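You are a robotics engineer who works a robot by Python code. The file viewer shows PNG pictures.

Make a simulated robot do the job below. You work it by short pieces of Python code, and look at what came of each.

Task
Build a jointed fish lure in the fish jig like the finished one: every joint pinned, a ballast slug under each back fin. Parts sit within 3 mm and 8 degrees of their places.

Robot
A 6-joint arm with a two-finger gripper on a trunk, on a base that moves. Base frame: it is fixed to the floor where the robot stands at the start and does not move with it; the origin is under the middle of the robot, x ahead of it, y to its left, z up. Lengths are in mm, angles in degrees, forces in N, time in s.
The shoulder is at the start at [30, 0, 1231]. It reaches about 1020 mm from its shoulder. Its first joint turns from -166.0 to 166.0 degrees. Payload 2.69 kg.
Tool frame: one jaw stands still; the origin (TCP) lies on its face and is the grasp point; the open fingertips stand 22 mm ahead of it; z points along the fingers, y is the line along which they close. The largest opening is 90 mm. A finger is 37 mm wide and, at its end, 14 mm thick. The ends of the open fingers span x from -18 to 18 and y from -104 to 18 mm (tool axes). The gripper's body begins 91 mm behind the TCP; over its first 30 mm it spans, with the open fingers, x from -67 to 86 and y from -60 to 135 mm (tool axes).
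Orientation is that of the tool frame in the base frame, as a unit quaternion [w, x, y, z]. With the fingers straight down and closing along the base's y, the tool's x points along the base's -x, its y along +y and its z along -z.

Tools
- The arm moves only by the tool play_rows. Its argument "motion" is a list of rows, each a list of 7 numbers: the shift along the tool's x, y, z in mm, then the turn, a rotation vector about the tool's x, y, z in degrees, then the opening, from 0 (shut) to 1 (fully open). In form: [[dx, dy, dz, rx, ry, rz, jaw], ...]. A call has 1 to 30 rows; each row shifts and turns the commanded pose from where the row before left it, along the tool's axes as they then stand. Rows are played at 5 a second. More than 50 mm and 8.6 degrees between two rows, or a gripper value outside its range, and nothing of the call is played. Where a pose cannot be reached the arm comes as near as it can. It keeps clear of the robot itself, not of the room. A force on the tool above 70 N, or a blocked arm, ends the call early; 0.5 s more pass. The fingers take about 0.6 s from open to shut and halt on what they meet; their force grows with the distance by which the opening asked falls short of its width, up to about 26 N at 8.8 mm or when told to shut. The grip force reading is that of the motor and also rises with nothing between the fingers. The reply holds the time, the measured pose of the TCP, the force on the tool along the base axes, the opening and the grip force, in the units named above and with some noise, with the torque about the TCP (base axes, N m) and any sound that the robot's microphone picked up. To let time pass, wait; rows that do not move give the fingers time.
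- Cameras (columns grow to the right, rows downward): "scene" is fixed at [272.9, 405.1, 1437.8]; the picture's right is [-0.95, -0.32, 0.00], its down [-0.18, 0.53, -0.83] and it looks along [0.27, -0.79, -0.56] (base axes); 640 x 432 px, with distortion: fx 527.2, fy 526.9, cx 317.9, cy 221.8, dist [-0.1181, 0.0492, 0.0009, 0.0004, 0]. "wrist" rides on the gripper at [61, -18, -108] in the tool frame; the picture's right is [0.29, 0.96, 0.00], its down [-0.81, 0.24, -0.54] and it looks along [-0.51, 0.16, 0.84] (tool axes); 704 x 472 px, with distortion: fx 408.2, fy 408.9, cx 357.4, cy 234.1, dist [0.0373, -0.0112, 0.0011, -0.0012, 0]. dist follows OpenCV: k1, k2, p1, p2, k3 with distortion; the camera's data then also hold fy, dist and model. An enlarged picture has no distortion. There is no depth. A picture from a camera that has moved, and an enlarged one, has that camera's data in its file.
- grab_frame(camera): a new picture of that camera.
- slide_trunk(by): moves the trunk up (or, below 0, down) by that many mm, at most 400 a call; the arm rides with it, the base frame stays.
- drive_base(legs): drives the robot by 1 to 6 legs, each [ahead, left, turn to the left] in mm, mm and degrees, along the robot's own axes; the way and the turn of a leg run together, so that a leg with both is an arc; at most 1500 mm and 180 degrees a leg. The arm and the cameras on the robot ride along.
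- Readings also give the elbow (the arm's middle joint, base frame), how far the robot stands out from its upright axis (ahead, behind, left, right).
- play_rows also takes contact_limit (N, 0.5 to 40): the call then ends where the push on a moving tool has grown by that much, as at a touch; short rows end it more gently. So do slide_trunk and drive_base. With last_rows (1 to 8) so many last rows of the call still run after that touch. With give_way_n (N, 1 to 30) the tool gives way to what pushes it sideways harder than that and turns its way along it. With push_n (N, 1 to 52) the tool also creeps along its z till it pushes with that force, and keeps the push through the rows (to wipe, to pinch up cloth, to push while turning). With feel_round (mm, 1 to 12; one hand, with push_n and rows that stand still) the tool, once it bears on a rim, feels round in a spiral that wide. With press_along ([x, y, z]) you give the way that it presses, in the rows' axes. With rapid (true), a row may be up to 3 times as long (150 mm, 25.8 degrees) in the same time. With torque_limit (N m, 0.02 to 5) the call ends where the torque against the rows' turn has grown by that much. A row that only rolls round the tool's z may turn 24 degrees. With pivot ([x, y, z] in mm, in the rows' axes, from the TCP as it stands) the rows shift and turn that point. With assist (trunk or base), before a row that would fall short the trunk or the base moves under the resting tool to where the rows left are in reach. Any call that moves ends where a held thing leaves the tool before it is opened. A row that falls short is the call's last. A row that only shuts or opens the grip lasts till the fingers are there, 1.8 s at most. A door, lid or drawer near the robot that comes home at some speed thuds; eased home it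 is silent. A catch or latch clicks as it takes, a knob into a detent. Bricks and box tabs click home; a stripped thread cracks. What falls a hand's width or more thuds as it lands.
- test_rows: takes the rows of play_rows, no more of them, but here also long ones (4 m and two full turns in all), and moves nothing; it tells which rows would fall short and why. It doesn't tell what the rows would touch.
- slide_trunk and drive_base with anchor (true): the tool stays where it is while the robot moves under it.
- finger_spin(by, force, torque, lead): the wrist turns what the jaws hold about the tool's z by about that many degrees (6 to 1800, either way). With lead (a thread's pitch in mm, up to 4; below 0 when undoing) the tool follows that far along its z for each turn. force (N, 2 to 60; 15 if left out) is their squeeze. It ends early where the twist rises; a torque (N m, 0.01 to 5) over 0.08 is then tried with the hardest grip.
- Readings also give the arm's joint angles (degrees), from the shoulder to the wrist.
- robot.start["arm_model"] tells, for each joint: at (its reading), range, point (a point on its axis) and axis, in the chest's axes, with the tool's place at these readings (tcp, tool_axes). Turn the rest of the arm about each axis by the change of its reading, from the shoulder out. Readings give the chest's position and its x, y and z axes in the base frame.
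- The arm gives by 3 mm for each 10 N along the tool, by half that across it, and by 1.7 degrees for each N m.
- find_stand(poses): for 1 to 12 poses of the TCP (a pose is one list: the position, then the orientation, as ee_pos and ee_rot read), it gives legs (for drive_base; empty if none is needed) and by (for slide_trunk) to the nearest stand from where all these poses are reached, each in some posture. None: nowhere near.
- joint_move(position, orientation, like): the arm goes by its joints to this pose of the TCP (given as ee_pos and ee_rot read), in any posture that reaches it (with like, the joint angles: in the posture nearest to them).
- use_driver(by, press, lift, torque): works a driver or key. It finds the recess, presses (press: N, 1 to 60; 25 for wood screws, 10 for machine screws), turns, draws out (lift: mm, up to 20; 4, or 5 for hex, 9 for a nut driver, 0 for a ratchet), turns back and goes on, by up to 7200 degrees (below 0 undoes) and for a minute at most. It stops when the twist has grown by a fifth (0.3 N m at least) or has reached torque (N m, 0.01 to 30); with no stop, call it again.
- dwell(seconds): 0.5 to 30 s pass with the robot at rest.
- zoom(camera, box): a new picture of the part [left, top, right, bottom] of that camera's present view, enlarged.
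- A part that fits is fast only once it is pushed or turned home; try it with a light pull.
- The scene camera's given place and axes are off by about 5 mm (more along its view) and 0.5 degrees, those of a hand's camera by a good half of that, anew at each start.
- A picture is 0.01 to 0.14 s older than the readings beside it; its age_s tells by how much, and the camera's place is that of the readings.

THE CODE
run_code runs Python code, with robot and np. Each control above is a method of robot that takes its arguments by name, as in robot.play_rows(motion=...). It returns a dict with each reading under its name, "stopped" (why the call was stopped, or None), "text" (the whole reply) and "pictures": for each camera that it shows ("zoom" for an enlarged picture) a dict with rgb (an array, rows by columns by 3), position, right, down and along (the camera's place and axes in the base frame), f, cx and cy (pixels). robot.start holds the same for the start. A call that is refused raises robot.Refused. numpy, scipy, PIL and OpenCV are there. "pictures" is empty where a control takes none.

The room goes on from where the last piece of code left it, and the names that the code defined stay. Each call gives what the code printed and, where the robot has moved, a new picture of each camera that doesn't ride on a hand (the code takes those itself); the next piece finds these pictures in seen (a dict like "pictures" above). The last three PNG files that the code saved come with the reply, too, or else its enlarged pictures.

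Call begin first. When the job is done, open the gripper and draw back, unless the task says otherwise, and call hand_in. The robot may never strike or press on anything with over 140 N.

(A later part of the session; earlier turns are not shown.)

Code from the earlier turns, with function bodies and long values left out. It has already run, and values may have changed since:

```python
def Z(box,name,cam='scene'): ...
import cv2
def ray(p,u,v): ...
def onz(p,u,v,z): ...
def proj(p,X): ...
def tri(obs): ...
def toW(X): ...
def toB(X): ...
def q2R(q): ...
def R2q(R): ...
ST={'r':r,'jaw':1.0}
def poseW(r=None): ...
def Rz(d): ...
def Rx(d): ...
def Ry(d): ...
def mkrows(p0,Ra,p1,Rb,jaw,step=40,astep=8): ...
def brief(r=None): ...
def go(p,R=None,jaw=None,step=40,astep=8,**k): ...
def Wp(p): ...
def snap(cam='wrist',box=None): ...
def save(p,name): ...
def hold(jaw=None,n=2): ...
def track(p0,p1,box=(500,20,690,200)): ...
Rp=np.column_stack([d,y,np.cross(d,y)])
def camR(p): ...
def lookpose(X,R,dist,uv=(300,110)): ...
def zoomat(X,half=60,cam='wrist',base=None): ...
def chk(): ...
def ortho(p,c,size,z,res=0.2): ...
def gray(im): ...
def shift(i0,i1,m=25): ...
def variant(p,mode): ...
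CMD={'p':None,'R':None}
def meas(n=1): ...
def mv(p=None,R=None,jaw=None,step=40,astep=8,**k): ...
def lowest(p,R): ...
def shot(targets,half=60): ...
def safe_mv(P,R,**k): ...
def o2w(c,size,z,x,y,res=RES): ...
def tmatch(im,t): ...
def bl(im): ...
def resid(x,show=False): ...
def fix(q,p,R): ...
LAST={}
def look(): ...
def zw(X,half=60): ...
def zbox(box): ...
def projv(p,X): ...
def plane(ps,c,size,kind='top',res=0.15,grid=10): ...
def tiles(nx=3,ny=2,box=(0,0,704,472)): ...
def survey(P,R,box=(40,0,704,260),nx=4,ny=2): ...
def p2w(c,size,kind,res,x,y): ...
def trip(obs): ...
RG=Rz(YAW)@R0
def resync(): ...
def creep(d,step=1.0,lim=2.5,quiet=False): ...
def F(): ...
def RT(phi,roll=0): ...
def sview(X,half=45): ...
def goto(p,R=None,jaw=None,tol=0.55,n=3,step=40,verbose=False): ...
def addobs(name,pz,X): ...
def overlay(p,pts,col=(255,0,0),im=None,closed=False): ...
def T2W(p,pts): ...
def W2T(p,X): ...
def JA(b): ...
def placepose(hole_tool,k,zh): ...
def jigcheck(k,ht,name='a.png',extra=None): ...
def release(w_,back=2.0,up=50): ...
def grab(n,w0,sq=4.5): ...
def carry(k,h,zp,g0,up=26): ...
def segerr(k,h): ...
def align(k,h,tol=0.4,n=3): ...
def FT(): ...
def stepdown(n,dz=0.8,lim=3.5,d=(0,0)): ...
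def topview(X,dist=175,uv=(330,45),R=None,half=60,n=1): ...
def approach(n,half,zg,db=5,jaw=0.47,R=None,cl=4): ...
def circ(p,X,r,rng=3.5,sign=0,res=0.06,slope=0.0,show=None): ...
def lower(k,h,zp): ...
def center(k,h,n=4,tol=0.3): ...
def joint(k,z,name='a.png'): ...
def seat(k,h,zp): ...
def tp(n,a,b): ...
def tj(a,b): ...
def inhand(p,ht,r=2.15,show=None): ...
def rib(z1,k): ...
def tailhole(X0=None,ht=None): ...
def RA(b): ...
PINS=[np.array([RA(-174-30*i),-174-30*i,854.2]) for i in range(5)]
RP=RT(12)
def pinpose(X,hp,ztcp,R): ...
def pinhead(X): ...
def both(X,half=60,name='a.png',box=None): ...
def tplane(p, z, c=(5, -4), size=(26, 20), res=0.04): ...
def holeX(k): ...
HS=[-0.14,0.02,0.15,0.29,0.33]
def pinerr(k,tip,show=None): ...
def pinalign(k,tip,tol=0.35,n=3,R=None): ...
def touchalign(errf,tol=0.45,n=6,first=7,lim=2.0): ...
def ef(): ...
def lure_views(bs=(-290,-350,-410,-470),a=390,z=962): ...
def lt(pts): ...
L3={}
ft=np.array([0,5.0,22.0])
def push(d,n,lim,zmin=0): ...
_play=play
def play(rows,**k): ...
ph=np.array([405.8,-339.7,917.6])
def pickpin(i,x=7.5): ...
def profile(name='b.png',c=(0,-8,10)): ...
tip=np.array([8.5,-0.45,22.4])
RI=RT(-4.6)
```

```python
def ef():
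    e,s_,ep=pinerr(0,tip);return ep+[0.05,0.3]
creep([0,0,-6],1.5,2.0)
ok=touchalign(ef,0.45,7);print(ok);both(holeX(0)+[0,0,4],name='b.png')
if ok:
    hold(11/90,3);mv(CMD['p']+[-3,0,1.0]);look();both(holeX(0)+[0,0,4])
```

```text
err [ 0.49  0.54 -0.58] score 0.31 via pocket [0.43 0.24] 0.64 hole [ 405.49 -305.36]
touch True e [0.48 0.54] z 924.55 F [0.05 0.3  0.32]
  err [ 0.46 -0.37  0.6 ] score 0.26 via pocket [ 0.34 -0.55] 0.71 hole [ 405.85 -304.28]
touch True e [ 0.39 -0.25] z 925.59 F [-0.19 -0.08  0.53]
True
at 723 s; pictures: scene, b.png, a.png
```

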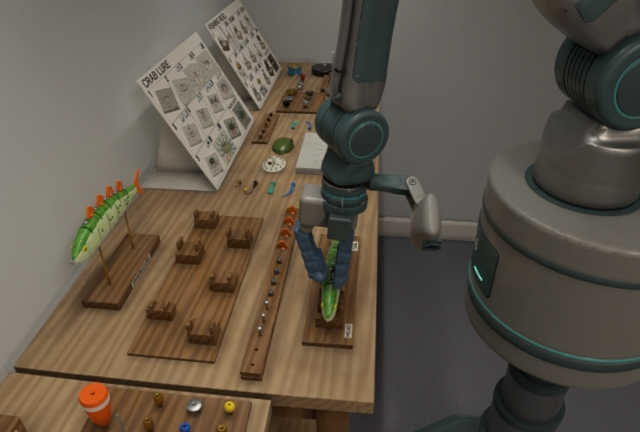

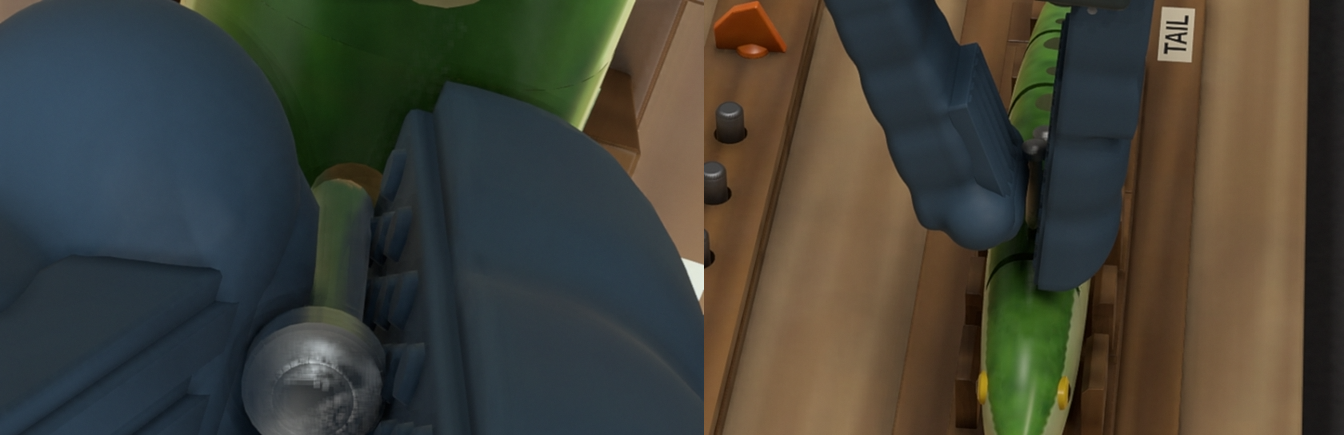

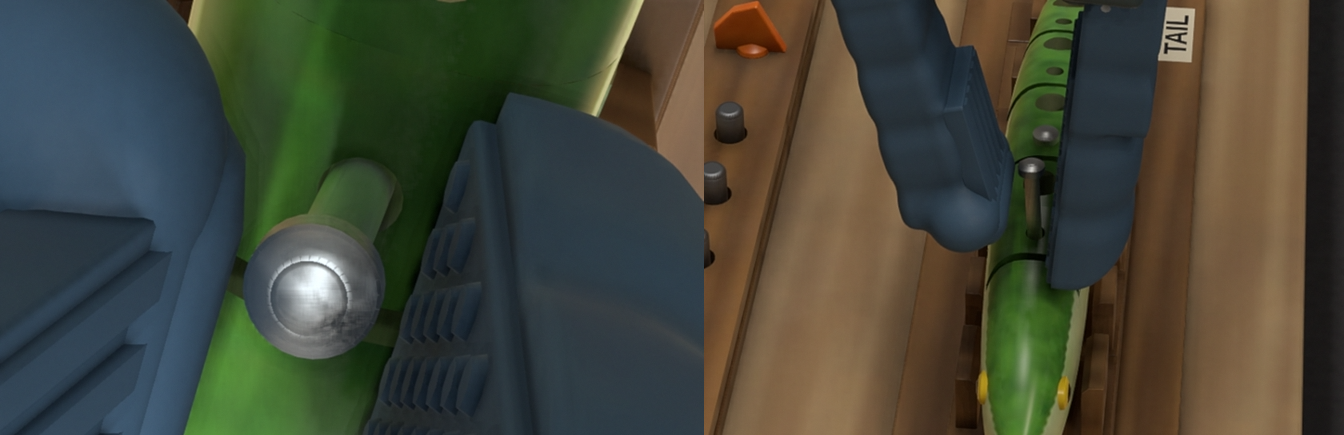

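```python
def findhead(k,R=None,z0=921):
    R=RG if R is None else R;X0=holeX(k).copy();X0[2]=z0
    mv(CMD['p']+[0,0,28],step=7);obs=[];ho=[]
    for d in([-5,-25,0],[-5,35,0]):
        P=X0+R@np.array([d[1]*1.0+10,-d[0]+12,-42.]);mv(P,R,jaw=0.6);look()
        zz=zw(X0,60);Y,s_=circ(zz,X0,3.55,6);obs.append((zz,Y));print('   ',Y,round(s_,2))
    X,e=trip([(z['position'],Y) for z,Y in obs])
    obs=[(z,circ(z,X,3.55,1.5)[0]) for z,Y in obs];X,e=trip([(z['position'],Y) for z,Y in obs]);print('head rim',X,e,'over hole',X-holeX(k))
    save(np.hstack([z['rgb'] for z,Y in obs]),'a.png');return X
X=findhead(0)
```

```text
[ 407.23 -307.22  921.  ] 0.77
    [ 407.59 -304.64  921.  ] 0.77
head rim [ 407.34 -309.02  927.21] [0.24 0.24] over hole [ 1.85 -5.22 24.61]
at 727 s; pictures: scene, a.png
```

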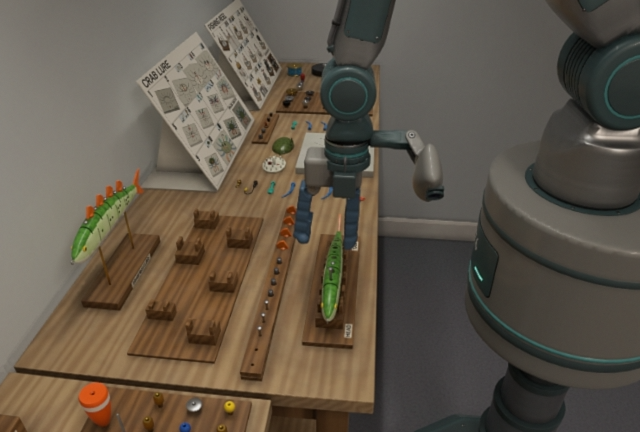

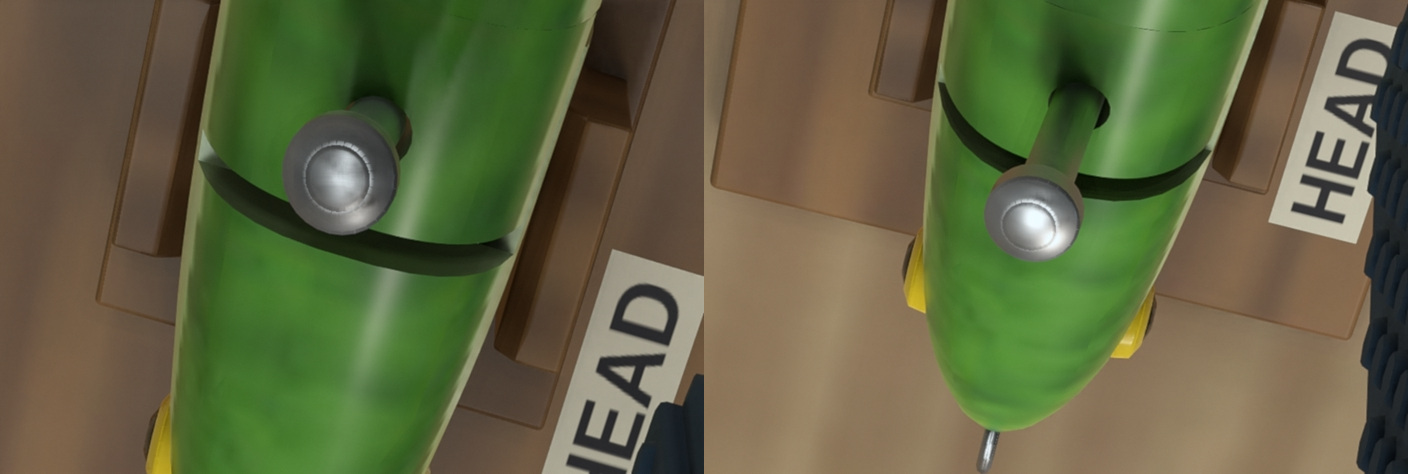

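```python
mv(CMD['p']+[0,-40,20])
sv=sview([405,-340,905],54);save(sv,'a.png')
pts={'p0':L3['p0'],'p1':L3['p1'],'h2':L3['h2'],'p2':L3['p2'],'h3':L3['h3']}
for k,X_ in pts.items(): print(k,proj(sv,X_)[0])
print('h0',proj(sv,L3['h0'])[0],'head',proj(sv,X)[0])
```

```text
p0 [313.63 255.96]
p1 [322.39 179.69]
h2 [325.79 148.01]
p2 [330.7  121.14]
h3 [334.43  96.75]
h0 [307.75 306.16] head [301.72 222.14]
at 728 s; pictures: scene, a.png
```

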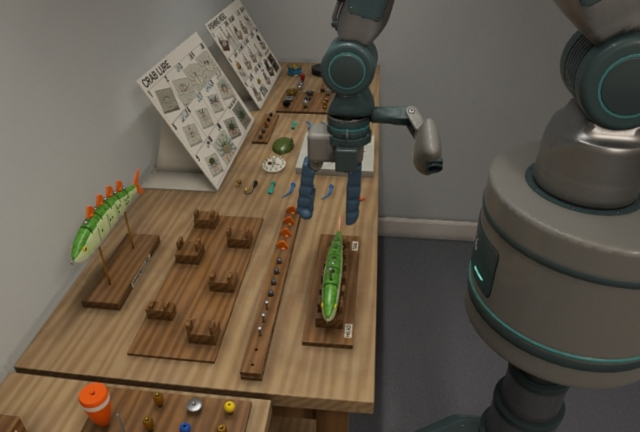

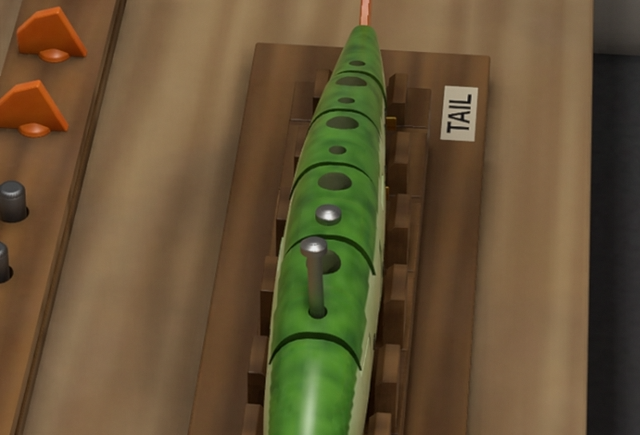

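```python
ph=np.array([407.2,-307.5,923.3])
goto(ph+[0,0,12]-RG@ft,RG,jaw=0.25,n=2,tol=0.6,step=15)
t=creep([0,0,-7],1.5,2.0);t=t or creep([0,0,-8],0.6,1.8);print(t,LAST['p'][2]-22,CMD['p'][2]-22)
o=push([-0.45,0.75,-1.0],4,6)
save(sview([405,-310,912],40),'a.png')
```

```text
touch: stopped in row 12: the force on the tool changed by as much as was asked; the commanded po p [ 413.22 -306.65  943.8 ] F [-0.24 -0.15 -0.4 ] mean [ 0.16 -0.01  0.01]
True 934.7666389823574 921.7952636594922
   tipz 921.6 cmd 920.8 [0.05 0.19 1.31] 
   tipz 922.3 cmd 919.8 [ 0.56 -0.01  2.9 ] 
   tipz 920.3 cmd 918.8 [0.42 0.05 2.35] 
   tipz 919.0 cmd 917.8 [-0.2   0.14  2.19]
at 741 s; pictures: scene, a.png
```

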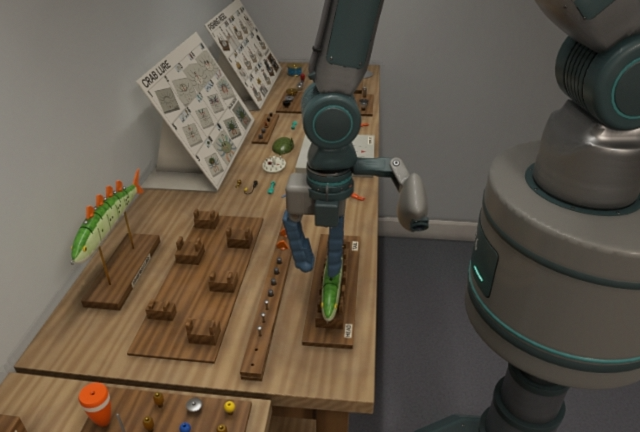

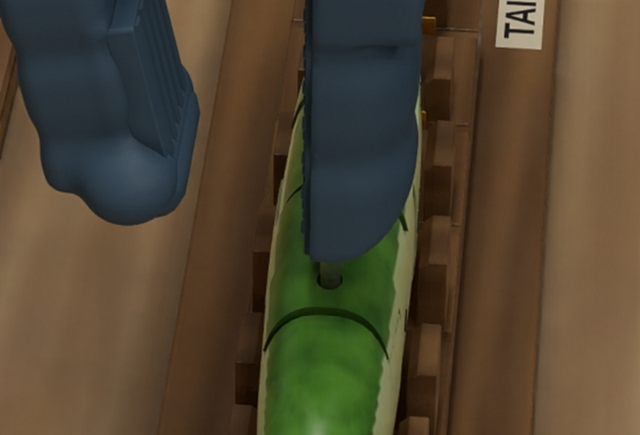

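```python
SND=[]
def play(rows,**k):
    r=_play(rows,**k)
    for l in r['text'].split('\n'):
        if 'heard' in l.lower(): print('   >>',l);SND.append(l)
    return r
def push(d,n,lim,zmin=0,after=None):
    d=np.array(d,float);out=[];n0=len(SND)
    for i in range(n):
        mv(CMD['p']+d);p,R,b=meas();f=toW(ST['r']['mean force'])
        if 'heard' in ST['r']['text']: print('   >> (dwell)',ST['r']['text'].split('heard')[1][:30]);SND.append('dwell')
        print('   tipz',round(p[2]-22,1),'cmd',round(CMD['p'][2]-22,1),f);out.append((p[2]-22,f[2]))
        if np.linalg.norm(f)>lim or p[2]-22<zmin or (after and len(SND)>n0 and f[2]>after): break
    return out
o=push([0,0,-1.5],6,13,913.5)
mv(CMD['p']+[0,0,8],step=3)
ftx=np.array([11,5.0,22.0]);ph=np.array([405.3,-304.3,o[-1][0]])
goto(ph+[0,0,3]-RG@ftx,RG,n=1,tol=0.7,step=10)
o=push([0,0,-1.5],14,18,after=11)
mv(CMD['p']+[0,0,10],step=3);mv(CMD['p']+[-12,0,16],step=10);look();both([405.3,-304.3,904])
```

```text
tipz 917.3 cmd 916.3 [0.23 0.18 2.45]
   tipz 916.4 cmd 914.8 [ 0.16 -0.1   2.53]
   tipz 914.9 cmd 913.3 [ 0.17 -0.28  3.97]
   tipz 914.9 cmd 911.8 [-0.55  0.48  6.24]
   tipz 913.8 cmd 910.3 [-0.75 -0.58  7.59]
   tipz 913.2 cmd 908.8 [-1.27 -0.71  9.83]
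   tipz 914.7 cmd 914.7 [0.2  0.13 0.32]
   tipz 914.0 cmd 913.2 [-0.02 -0.04 -0.07]
   tipz 913.6 cmd 911.7 [-0.15 -0.27  2.92]
   tipz 913.4 cmd 910.2 [-0.28 -1.    5.5 ]
   tipz 912.7 cmd 908.7 [-0.12 -0.86 10.3 ]
   tipz 910.9 cmd 907.2 [-0.51 -0.82  8.05]
   tipz 908.7 cmd 905.7 [-1.03 -0.41  8.13]
   tipz 907.7 cmd 904.2 [-0.91 -0.52  7.66]
   >> heard: snap
   tipz 905.1 cmd 902.7 [-0.17 -0.01  8.07]
   tipz 905.6 cmd 901.2 [-0.56 -0.58  9.15]
   tipz 905.4 cmd 899.7 [-1.77 -0.28 11.58]
at 764 s; pictures: scene, a.png
```

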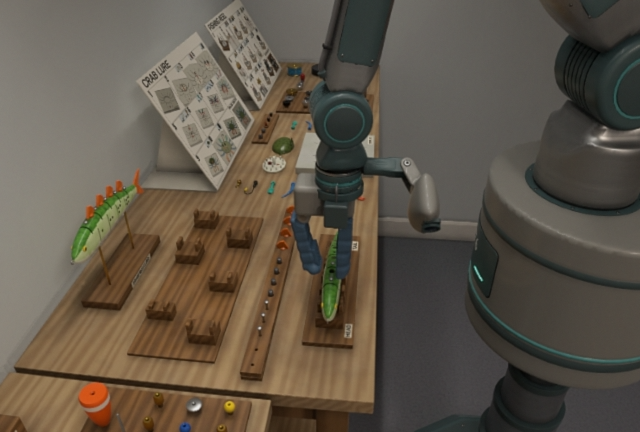

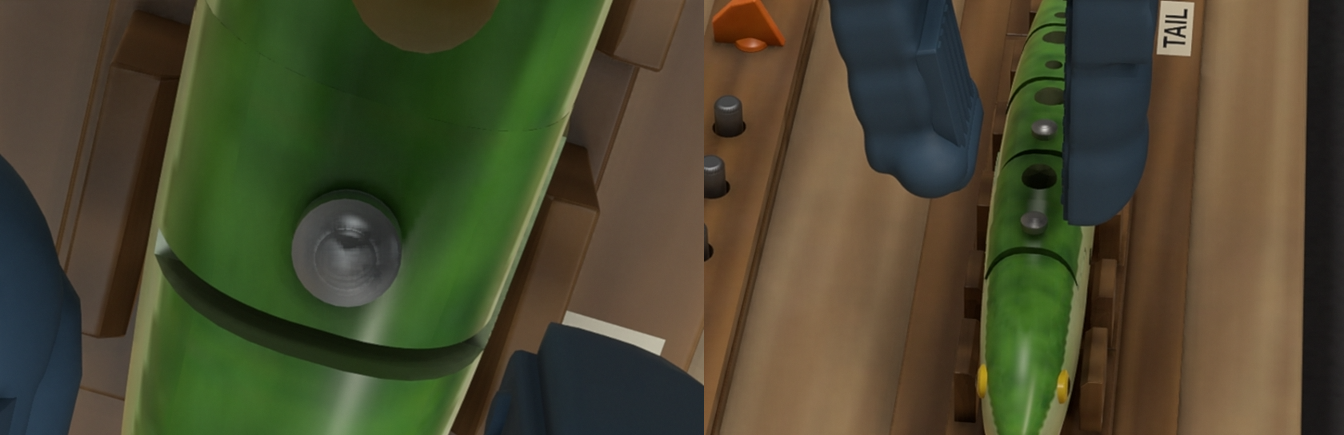

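```python
a1=pickpin(2,9.5)
if a1 is not False: profile()
```

```text
seen [ 509.05 -232.92  855.2 ] 0.8
  touch: stopped in row 8: the force on the tool changed by as much as was asked; the commanded pos p [ 505.78 -225.6   859.15] F [-0.11  0.43  0.7 ] mean [0.06 0.75 0.91]
True [ 8.58 -3.92  3.21] 0.77 [ 505.74 -225.62  859.15]
   [ 8.84 -4.43  5.8 ] 0.8 861.7846822229833
   [ 8.49 -3.16  3.87] 0.71 859.6449357877628
   [ 9.64 -3.36  4.34] 0.78 860.1444017119483
[0.56 0.2  0.1 ] 6.5 9.0
False [-0.01  0.36  0.36] 5.2 8.1
5.2 8.8 (array([ 511.54, -233.81,  884.61]), 0.49637371301651)
at 792 s; pictures: scene, a.png, b.png
```

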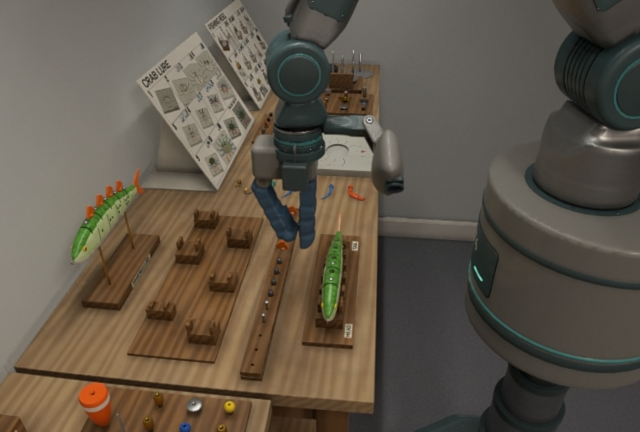

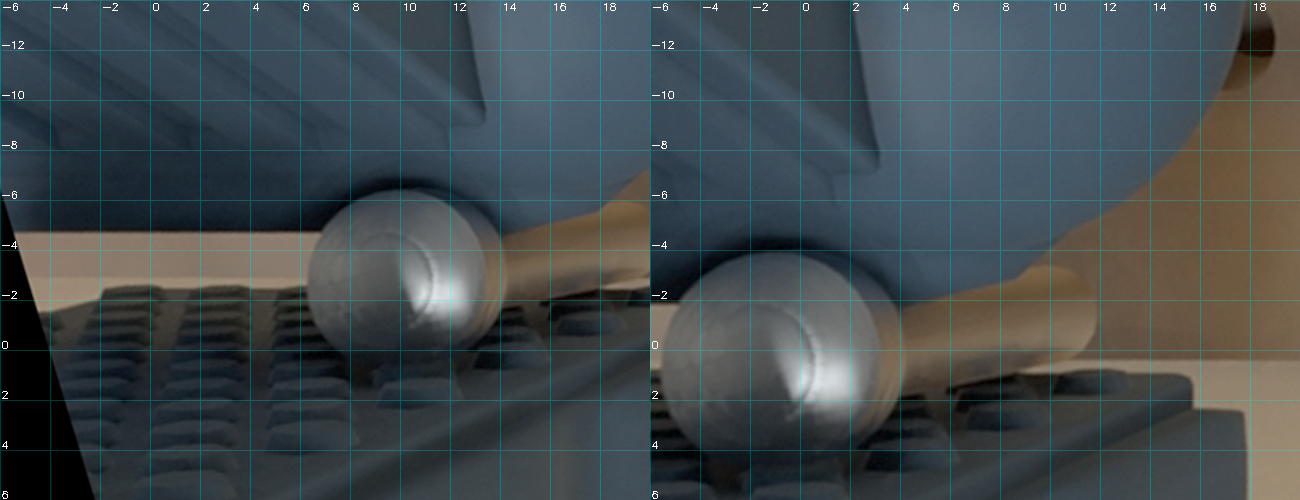

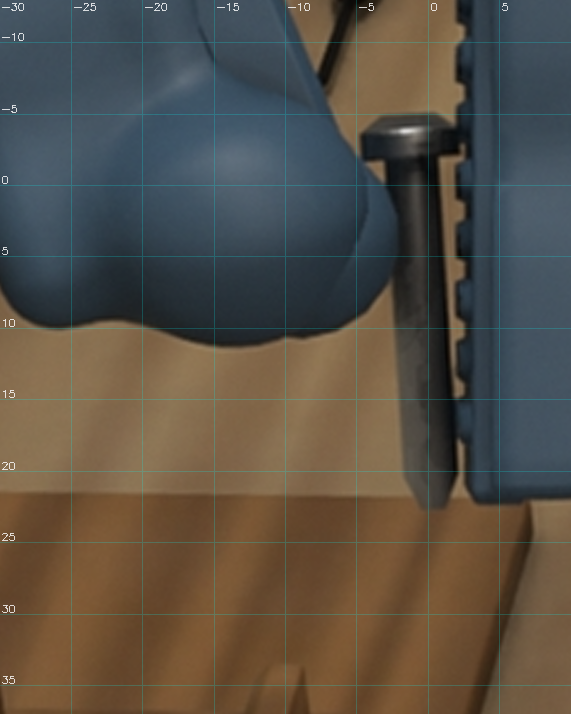

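```python
def toroll(r0,r1,P=None):
    P=CMD['p'] if P is None else P
    for r_ in np.linspace(r0,r1,int(np.ceil(abs(r1-r0)/90))+1)[1:]: mv(P,RT(0,r_))
PZ=[904.3,904.3,898.3,887.7];PS=[-0.09,0.08,0.22,0.34]
HZ=[901.6,905.4,902.0,893.7,882.1]
JA3=[405.2,405.7,406.05,406.3,405.8];JB3=[-304.0,-339.6,-375.5,-411.7,-447.8]
def holeX(k): return np.array([JA3[k],JB3[k],HZ[k]])
def pockX(k): return np.array([[405.3,405.7,406.1,406.3][k],JB3[k]-18,PZ[k]])
def pinerr2(k,tip):
    look();Xh=holeX(k);zz=zw(Xh,60);X,s_=circ(zz,Xh,2.6,2.5,slope=HS[k]);T=T2W(zz,tip)
    Pk=pockX(k-1);Xp,sp=circ(zw(Pk,60),Pk,4.95,2.5,slope=PS[k-1]);ep=(T-Xp-(Xh-Pk))[:2]
    e=T-X;print('  err',e,'score',round(s_,2),'via pocket',ep,round(sp,2),'hole',X[:2]);return e,s_,ep
def overhole(k,tip,phi):
    R=RT(phi,-180);goto(holeX(k)+[0,0,16]-R@tip,R,n=2,tol=0.7,step=20);ds=[]
    for dz in(0,-3,-3):
        if dz: mv(CMD['p']+[-0.7*e[0],-0.7*e[1],dz])
        e,s_,ep=pinerr2(k,tip)
        if s_>0.5: ds.append(e[:2]-ep)
    both(holeX(k)+[0,0,6]);return np.mean(ds,0)
mv([450,-380,1000]);toroll(0,-180)
tip=np.array([9.9,-1.3,22.7]);off=overhole(2,tip,-3.4);print(off)
```

```text
err [-1.41  0.58 16.73] score 0.74 via pocket [-0.99  0.64] 0.74 hole [ 406.71 -376.4 ]
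  err [-0.28 -0.66 12.97] score 0.72 via pocket [ 0.14 -0.54] 0.72 hole [ 407.07 -376.28]
  err [ 0.41 -0.02  8.74] score 0.69 via pocket [0.77 0.16] 0.7 hole [ 406.29 -375.68]
[-0.4  -0.12]
at 805 s; pictures: scene, a.png
```

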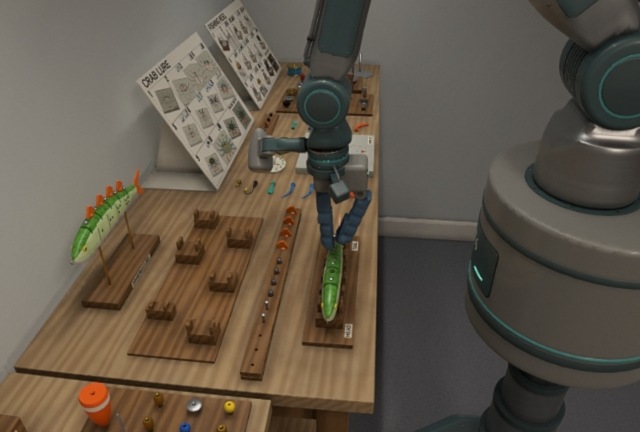

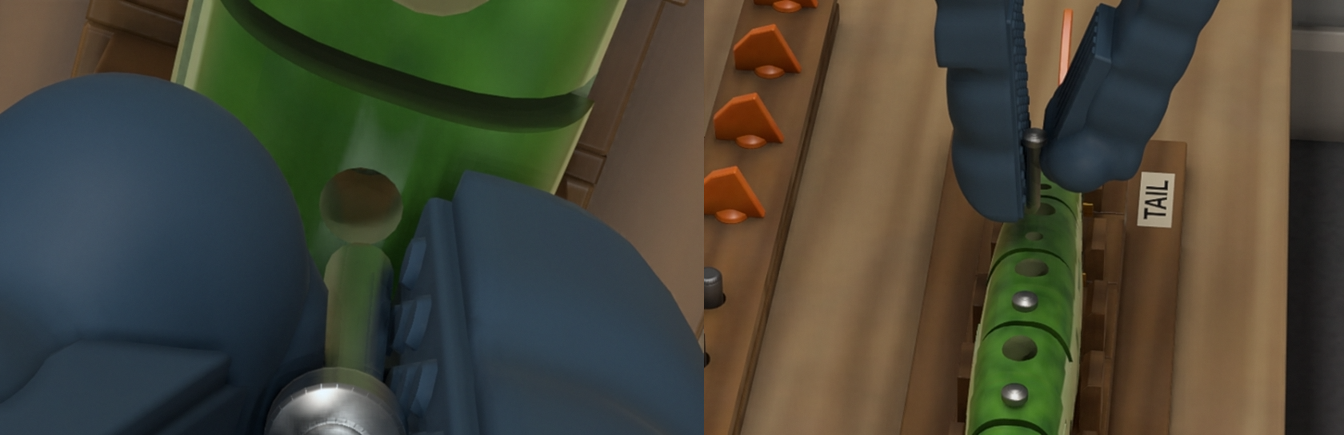

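```python
def sfix(X,half=54):
    q=sview(X,half);q['cx']+=11.5/3124*q['f'];q['cy']+=2.2/3124*q['f'];return q
def droppin(k,tip,off,sgn=1):
    def ef():
        e,s_,ep=pinerr2(k,tip);return ep+off
    creep([0,0,holeX(k)[2]+5.5-T2W(LAST['b'],tip)[2]],1.5,2.0)
    ok=touchalign(ef,0.45,8);print(ok);both(holeX(k)+[0,0,4],name='b.png')
    if ok:
        hold(15/90,3);mv(CMD['p']+[3*sgn,0,1.0]);look();return True
    return False
def headpos(k):
    # rim circle in the wrist view, relative to the pocket; height from the scene view
    look();X0=holeX(k)+[0,0,18];zz=zw(X0,70);Y,s_=circ(zz,X0,3.6,6)
    sv=sfix(holeX(k)+[0,0,10]);best=None;im=sv['rgb'].copy()
    o=zz['position']
    for z in np.arange(holeX(k)[2]+8,holeX(k)[2]+27,2):
        X=o+(Y-o)*(z-o[2])/(Y[2]-o[2]);u,v=proj(sv,X)[0];cv2.circle(im,(int(u+22),int(v)),1,(255,0,0),-1)
        if int(round(z-holeX(k)[2]))%4==0: cv2.putText(im,'%d'%round(z-holeX(k)[2]),(int(u+26),int(v)+3),0,0.3,(255,255,0),1)
    u,v=proj(sv,holeX(k)+[0,0,12])[0];u=int(u);v=int(v)
    crop=cv2.resize(im[v-72:v+72,u-80:u+80],None,fx=3,fy=3,interpolation=cv2.INTER_CUBIC)
    save(np.hstack([zz['rgb'][:432],crop]),'a.png');print('wrist',Y,round(s_,2))
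    return lambda h:o+(Y-o)*(holeX(k)[2]+h-o[2])/(Y[2]-o[2])
if droppin(2,tip,off): hf=headpos(2)
```

```text
err [-0.11 -0.15  0.6 ] score 0.4 via pocket [0.19 0.03] 0.72 hole [ 406.35 -375.38]
touch True e [-0.21 -0.09] z 925.24 F [-0.55  0.04  0.54]
True
wrist [ 406.65 -373.82  920.  ] 0.74
at 813 s; pictures: scene, b.png, a.png
```

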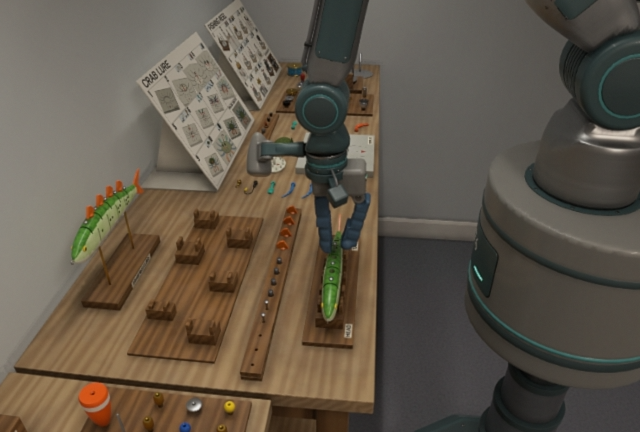

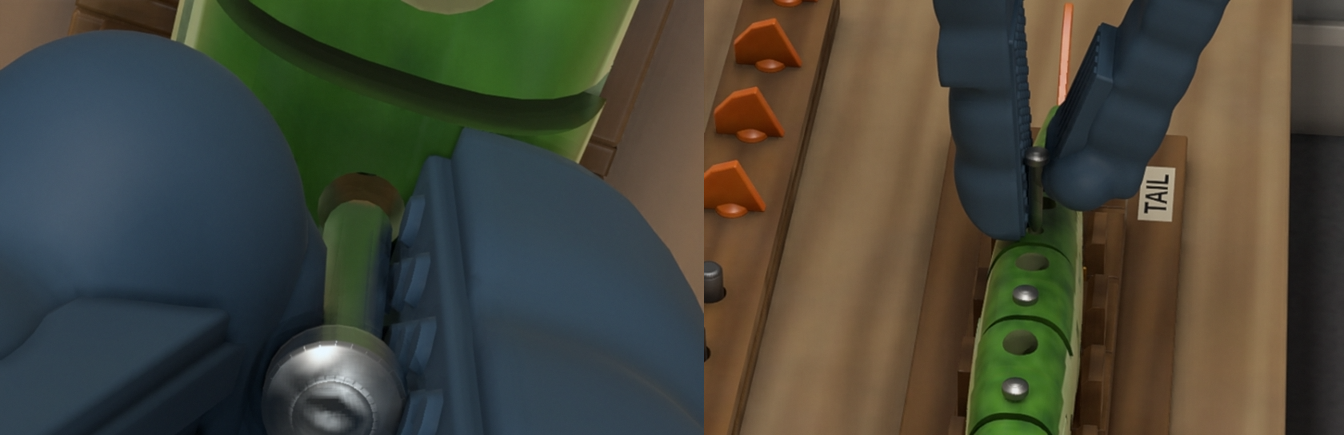

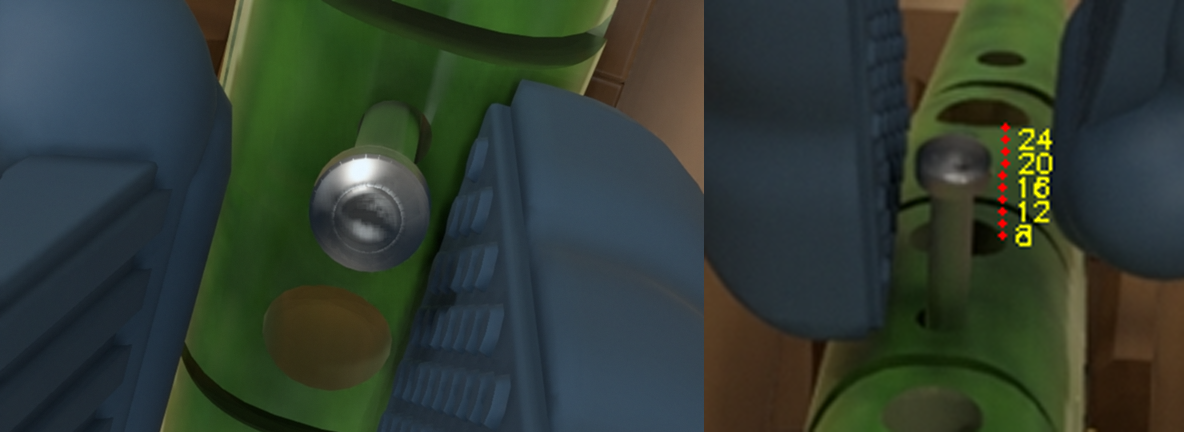

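```python
def presspin(k,ph,x=10.5):
    R=RT(0,-180);f_=np.array([x,5.0,22.0]);ph=np.array(ph)+[0,0,1.3];print('head',ph,'lean',ph-holeX(k))
    mv(CMD['p']+[0,0,32],step=7)
    goto(ph+[0,0,8]-R@f_,R,jaw=0.25,n=2,tol=0.6,step=15)
    t=creep([0,0,-4],1.5,2.0);t=t or creep([0,0,-9],0.6,1.8);print(t,CMD['p'][2]-22)
    d=(holeX(k)-ph)/4;d[2]=-1.0
    o=push(d,4,7)
    if o[-1][1]>6: return o
    o=push([0,0,-1.5],16,16,after=11)
    mv(CMD['p']+[0,0,10],step=3);mv(CMD['p']+[12,0,16],step=10);look();both(holeX(k)+[0,0,3]);return o
o=presspin(2,hf(20.5))
```

```text
head [ 406.54 -372.79  923.8 ] lean [ 0.49  2.71 21.8 ]
  touch: stopped in row 8: the force on the tool changed by as much as was asked; the commanded pos p [ 401.66 -383.89  945.03] F [-0.39  0.09  0.7 ] mean [0.28 0.11 0.9 ]
True 923.0275175660822
   tipz 923.1 cmd 922.0 [-0.08 -0.33  1.73]
   tipz 922.8 cmd 921.0 [-0.5  -0.1   2.57]
   tipz 920.4 cmd 920.0 [-0.11 -0.2   2.75]
   tipz 920.5 cmd 919.0 [-0.11  0.33  3.25]
   tipz 919.9 cmd 917.5 [-0.04  0.1   2.52]
   tipz 917.1 cmd 916.0 [-0.26  0.2   2.1 ]
   tipz 915.5 cmd 914.5 [ 0.74 -0.12  2.84]
   tipz 915.3 cmd 913.0 [0.64 0.52 6.61]
   tipz 914.5 cmd 911.5 [0.79 0.67 8.84]
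   tipz 913.2 cmd 910.0 [ 0.91  0.39 10.19]
   tipz 911.8 cmd 908.5 [1.25 0.61 7.55]
   tipz 910.2 cmd 907.0 [0.49 0.01 7.63]
   tipz 909.0 cmd 905.5 [0.37 0.98 7.97]
   >> heard: snap
   tipz 906.5 cmd 904.0 [0.88 0.71 8.12]
   tipz 905.8 cmd 902.5 [0.86 1.17 8.15]
   tipz 905.4 cmd 901.0 [ 1.04  0.66 11.5 ]
at 841 s; pictures: scene, a.png
```

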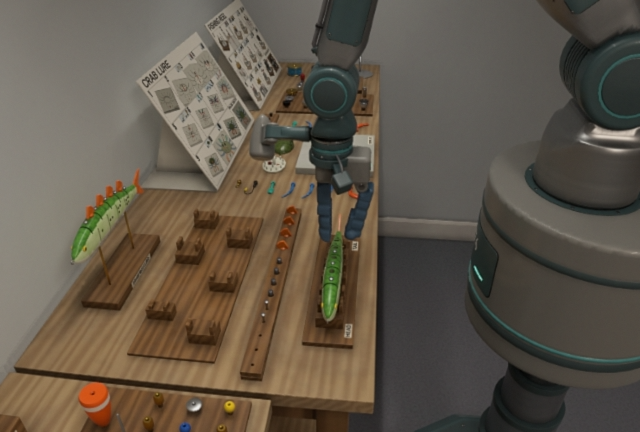

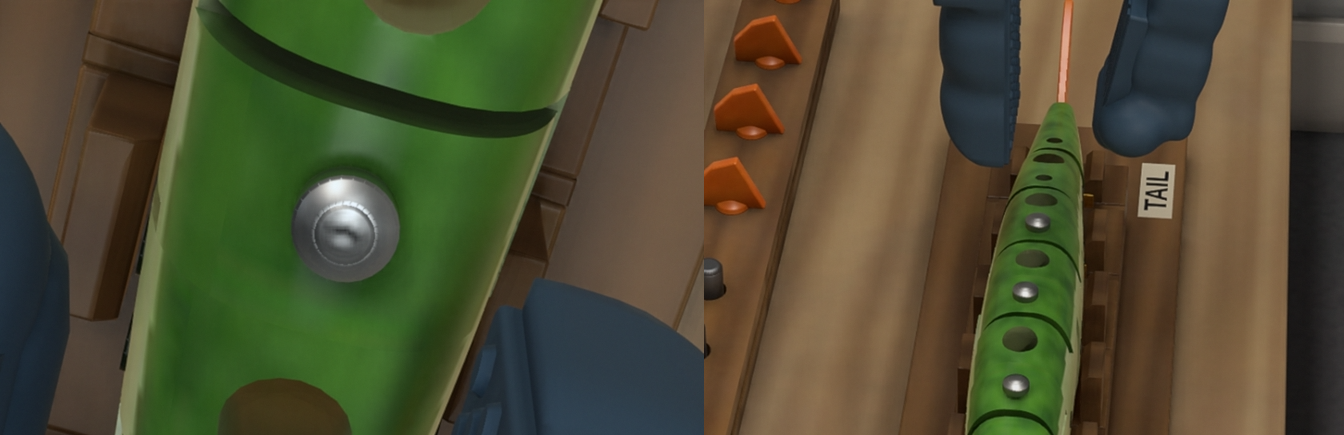

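```python
mv([450,-360,1000]);toroll(-180,0)
a1=pickpin(3,10.0)
if a1 is not False: profile()
```

```text
seen [ 509.48 -262.92  855.2 ] 0.81
  touch: stopped in row 8: the force on the tool changed by as much as was asked; the commanded pos p [ 506.58 -253.71  859.69] F [-0.73 -0.04  1.5 ] mean [-0.55  0.14  1.9 ]
True [ 9.77 -4.36  3.66] 0.77 [ 506.58 -253.71  859.69]
   [10.59 -4.57  3.57] 0.81 859.6312710962826
   [10.59 -4.56  3.52] 0.8 859.5809010804278
   [ 9.63 -3.3   5.94] 0.74 861.6830211968485
[-1.12 -0.24 -0.02] 6.7 25.6
False [-0.48  0.13 -0.38] 6.7 25.7
6.7 24.9 (array([ 510.74, -265.27,  883.77]), 0.2168438881635666)
at 873 s; pictures: scene, a.png, b.png
```

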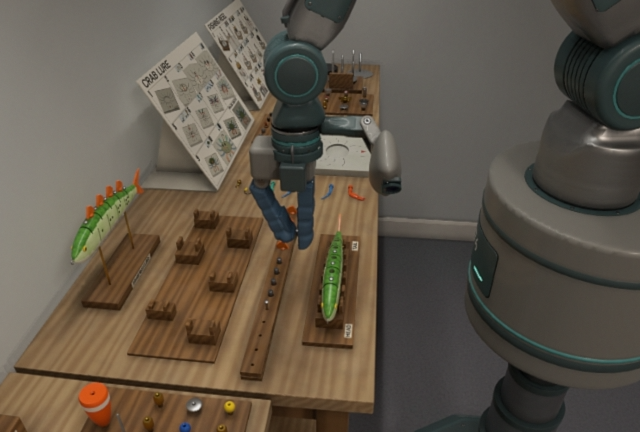

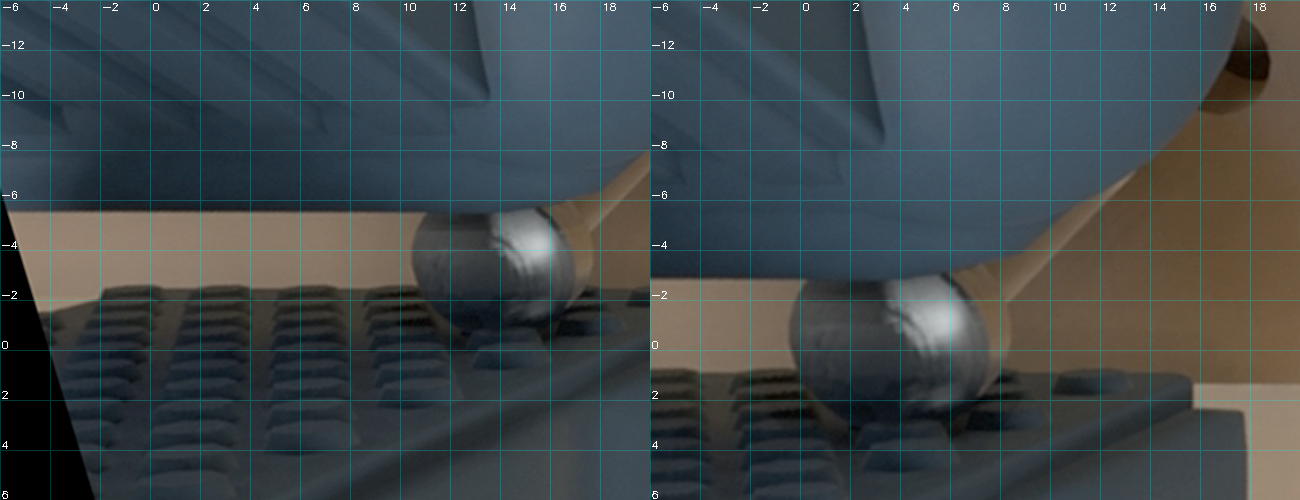

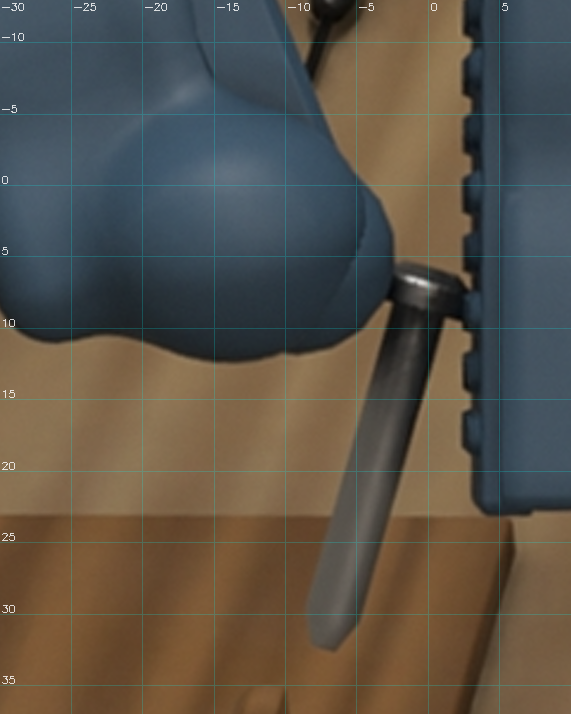

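```python
tip=np.array([9.2,-9.35,31.8]);RI=RT(15.5)
def pinerr3(k,tip):
    look();Xh=holeX(k);zz=zw(Xh,60);T=T2W(zz,tip)
    Pk=pockX(k);Xp,sp=circ(zw(Pk,60),Pk,4.95,2.5,slope=PS[k]);ep=(T-Xp-(Xh-Pk))
    print('  via pocket',ep,round(sp,2),Xp);return ep
goto(holeX(3)+[0,0,14]-RI@tip,RI,n=2,tol=0.7,step=20);e=pinerr3(3,tip)
mv(CMD['p']+[-0.7*e[0],-0.7*e[1],-9],step=3);e=pinerr3(3,tip)
zz=zbox([270,60,400,200]);sv=sfix(holeX(3)+[0,0,10])
im=sv['rgb'].copy();T=T2W(zz,tip)
for X_,c in((T,(255,0,0)),(holeX(3),(255,255,0))):
    u,v=proj(sv,X_)[0];cv2.circle(im,(int(round(u)),int(round(v))),1,c,-1)
save(np.hstack([zz['rgb'][:432],cv2.resize(im[int(v)-100:int(v)+44,int(u)-80:int(u)+80],None,fx=3,fy=3,interpolation=cv2.INTER_CUBIC)]),'a.png')
```

```text
via pocket [-1.58  0.05 13.59] 0.55 [ 406.36 -428.92  887.97]
  via pocket [-0.32  0.26  4.63] 0.56 [ 407.08 -430.12  887.56]
at 881 s; pictures: scene, a.png
```

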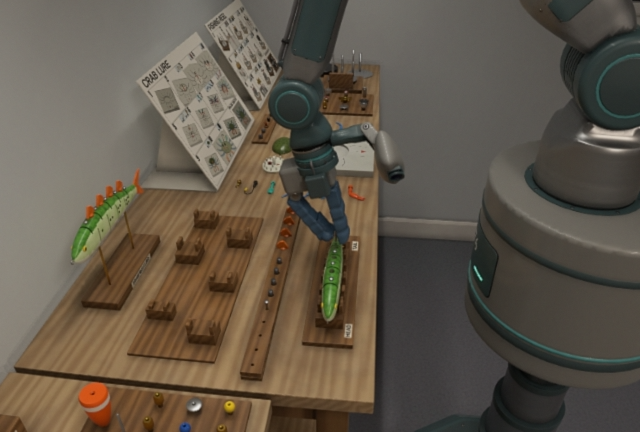

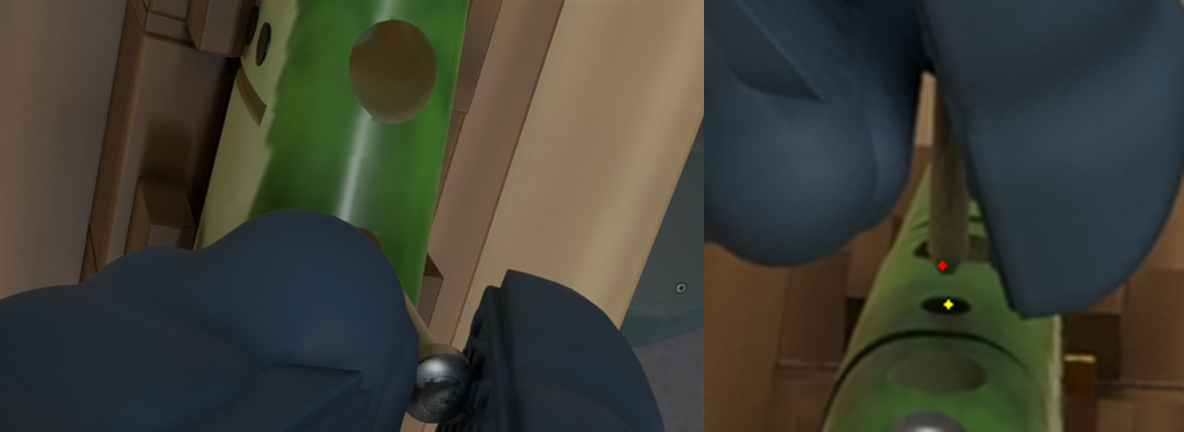

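```python
def pinview(k,tip,name='a.png'):
    zz=zbox([270,60,400,200]);sv=sfix(holeX(k)+[0,0,10]);im=sv['rgb'].copy();T=T2W(zz,tip)
    u,v=proj(sv,holeX(k))[0]
    save(np.hstack([zz['rgb'][:432],cv2.resize(im[int(v)-100:int(v)+44,int(u)-80:int(u)+80],None,fx=3,fy=3,interpolation=cv2.INTER_CUBIC)]),name)
t=creep([0.2,-0.2,-6.5],0.7,1.8);e=pinerr3(3,tip);print(t,F());pinview(3,tip,'b.png')
if not t:
    t=creep([-0.5*e[0],-0.5*e[1],-5],0.7,1.8);e=pinerr3(3,tip);print(t,F());pinview(3,tip)
```

```text
via pocket [-0.04 -0.13 -2.09] 0.56 [ 406.78 -429.58  887.74]
False [-0.12  0.37 -0.02]
  touch: stopped in row 8: the force on the tool changed by as much as was asked; the commanded pos p [ 406.76 -401.81  920.23] F [-0.47  0.21 -0.3 ] mean [ 0.03  0.46 -0.48]
  via pocket [ 0.25  0.65 -6.6 ] 0.57 [ 407.2 -429.7  887.7]
True [-0.07  0.23 -0.76]
at 888 s; pictures: scene, b.png, a.png
```

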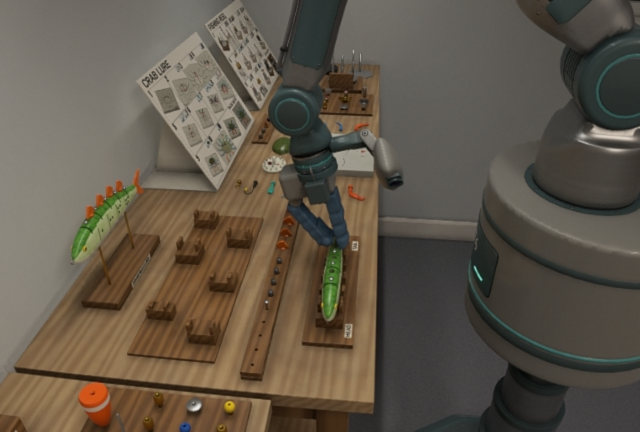

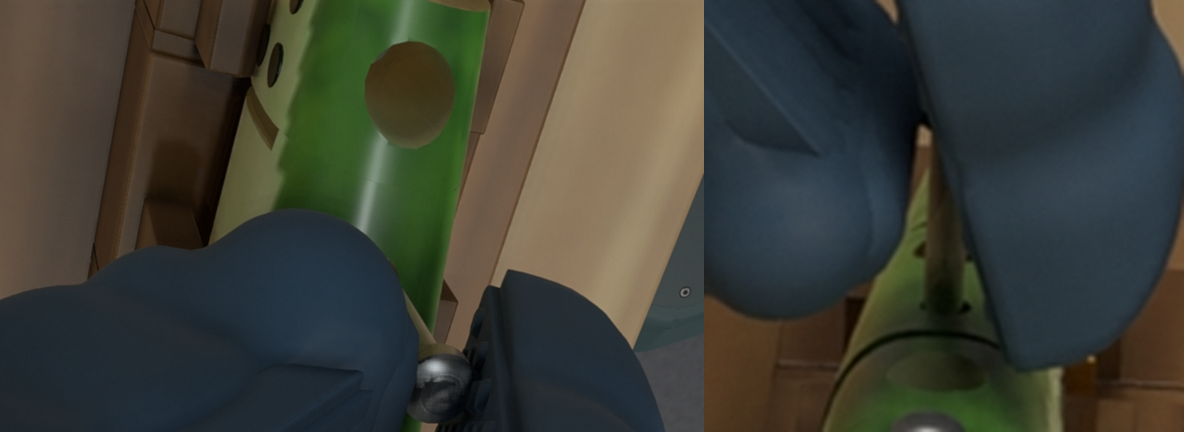

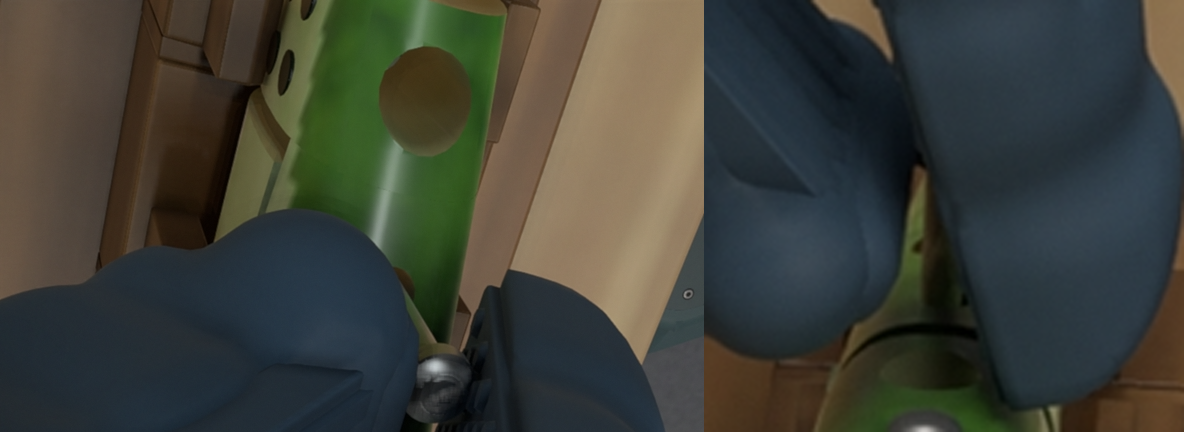

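```python
hold(15/90,3);mv(CMD['p']+[-3,0,3.0]);mv(CMD['p']+[0,0,22],step=6);mv(holeX(3)+[-12,12,62],RG,jaw=0.4);hf=headpos(3);save(sview([405,-400,900],54),'b.png')
```

```text
wrist [ 407.08 -411.04  911.7 ] 0.77
at 892 s; pictures: scene, a.png, b.png
```

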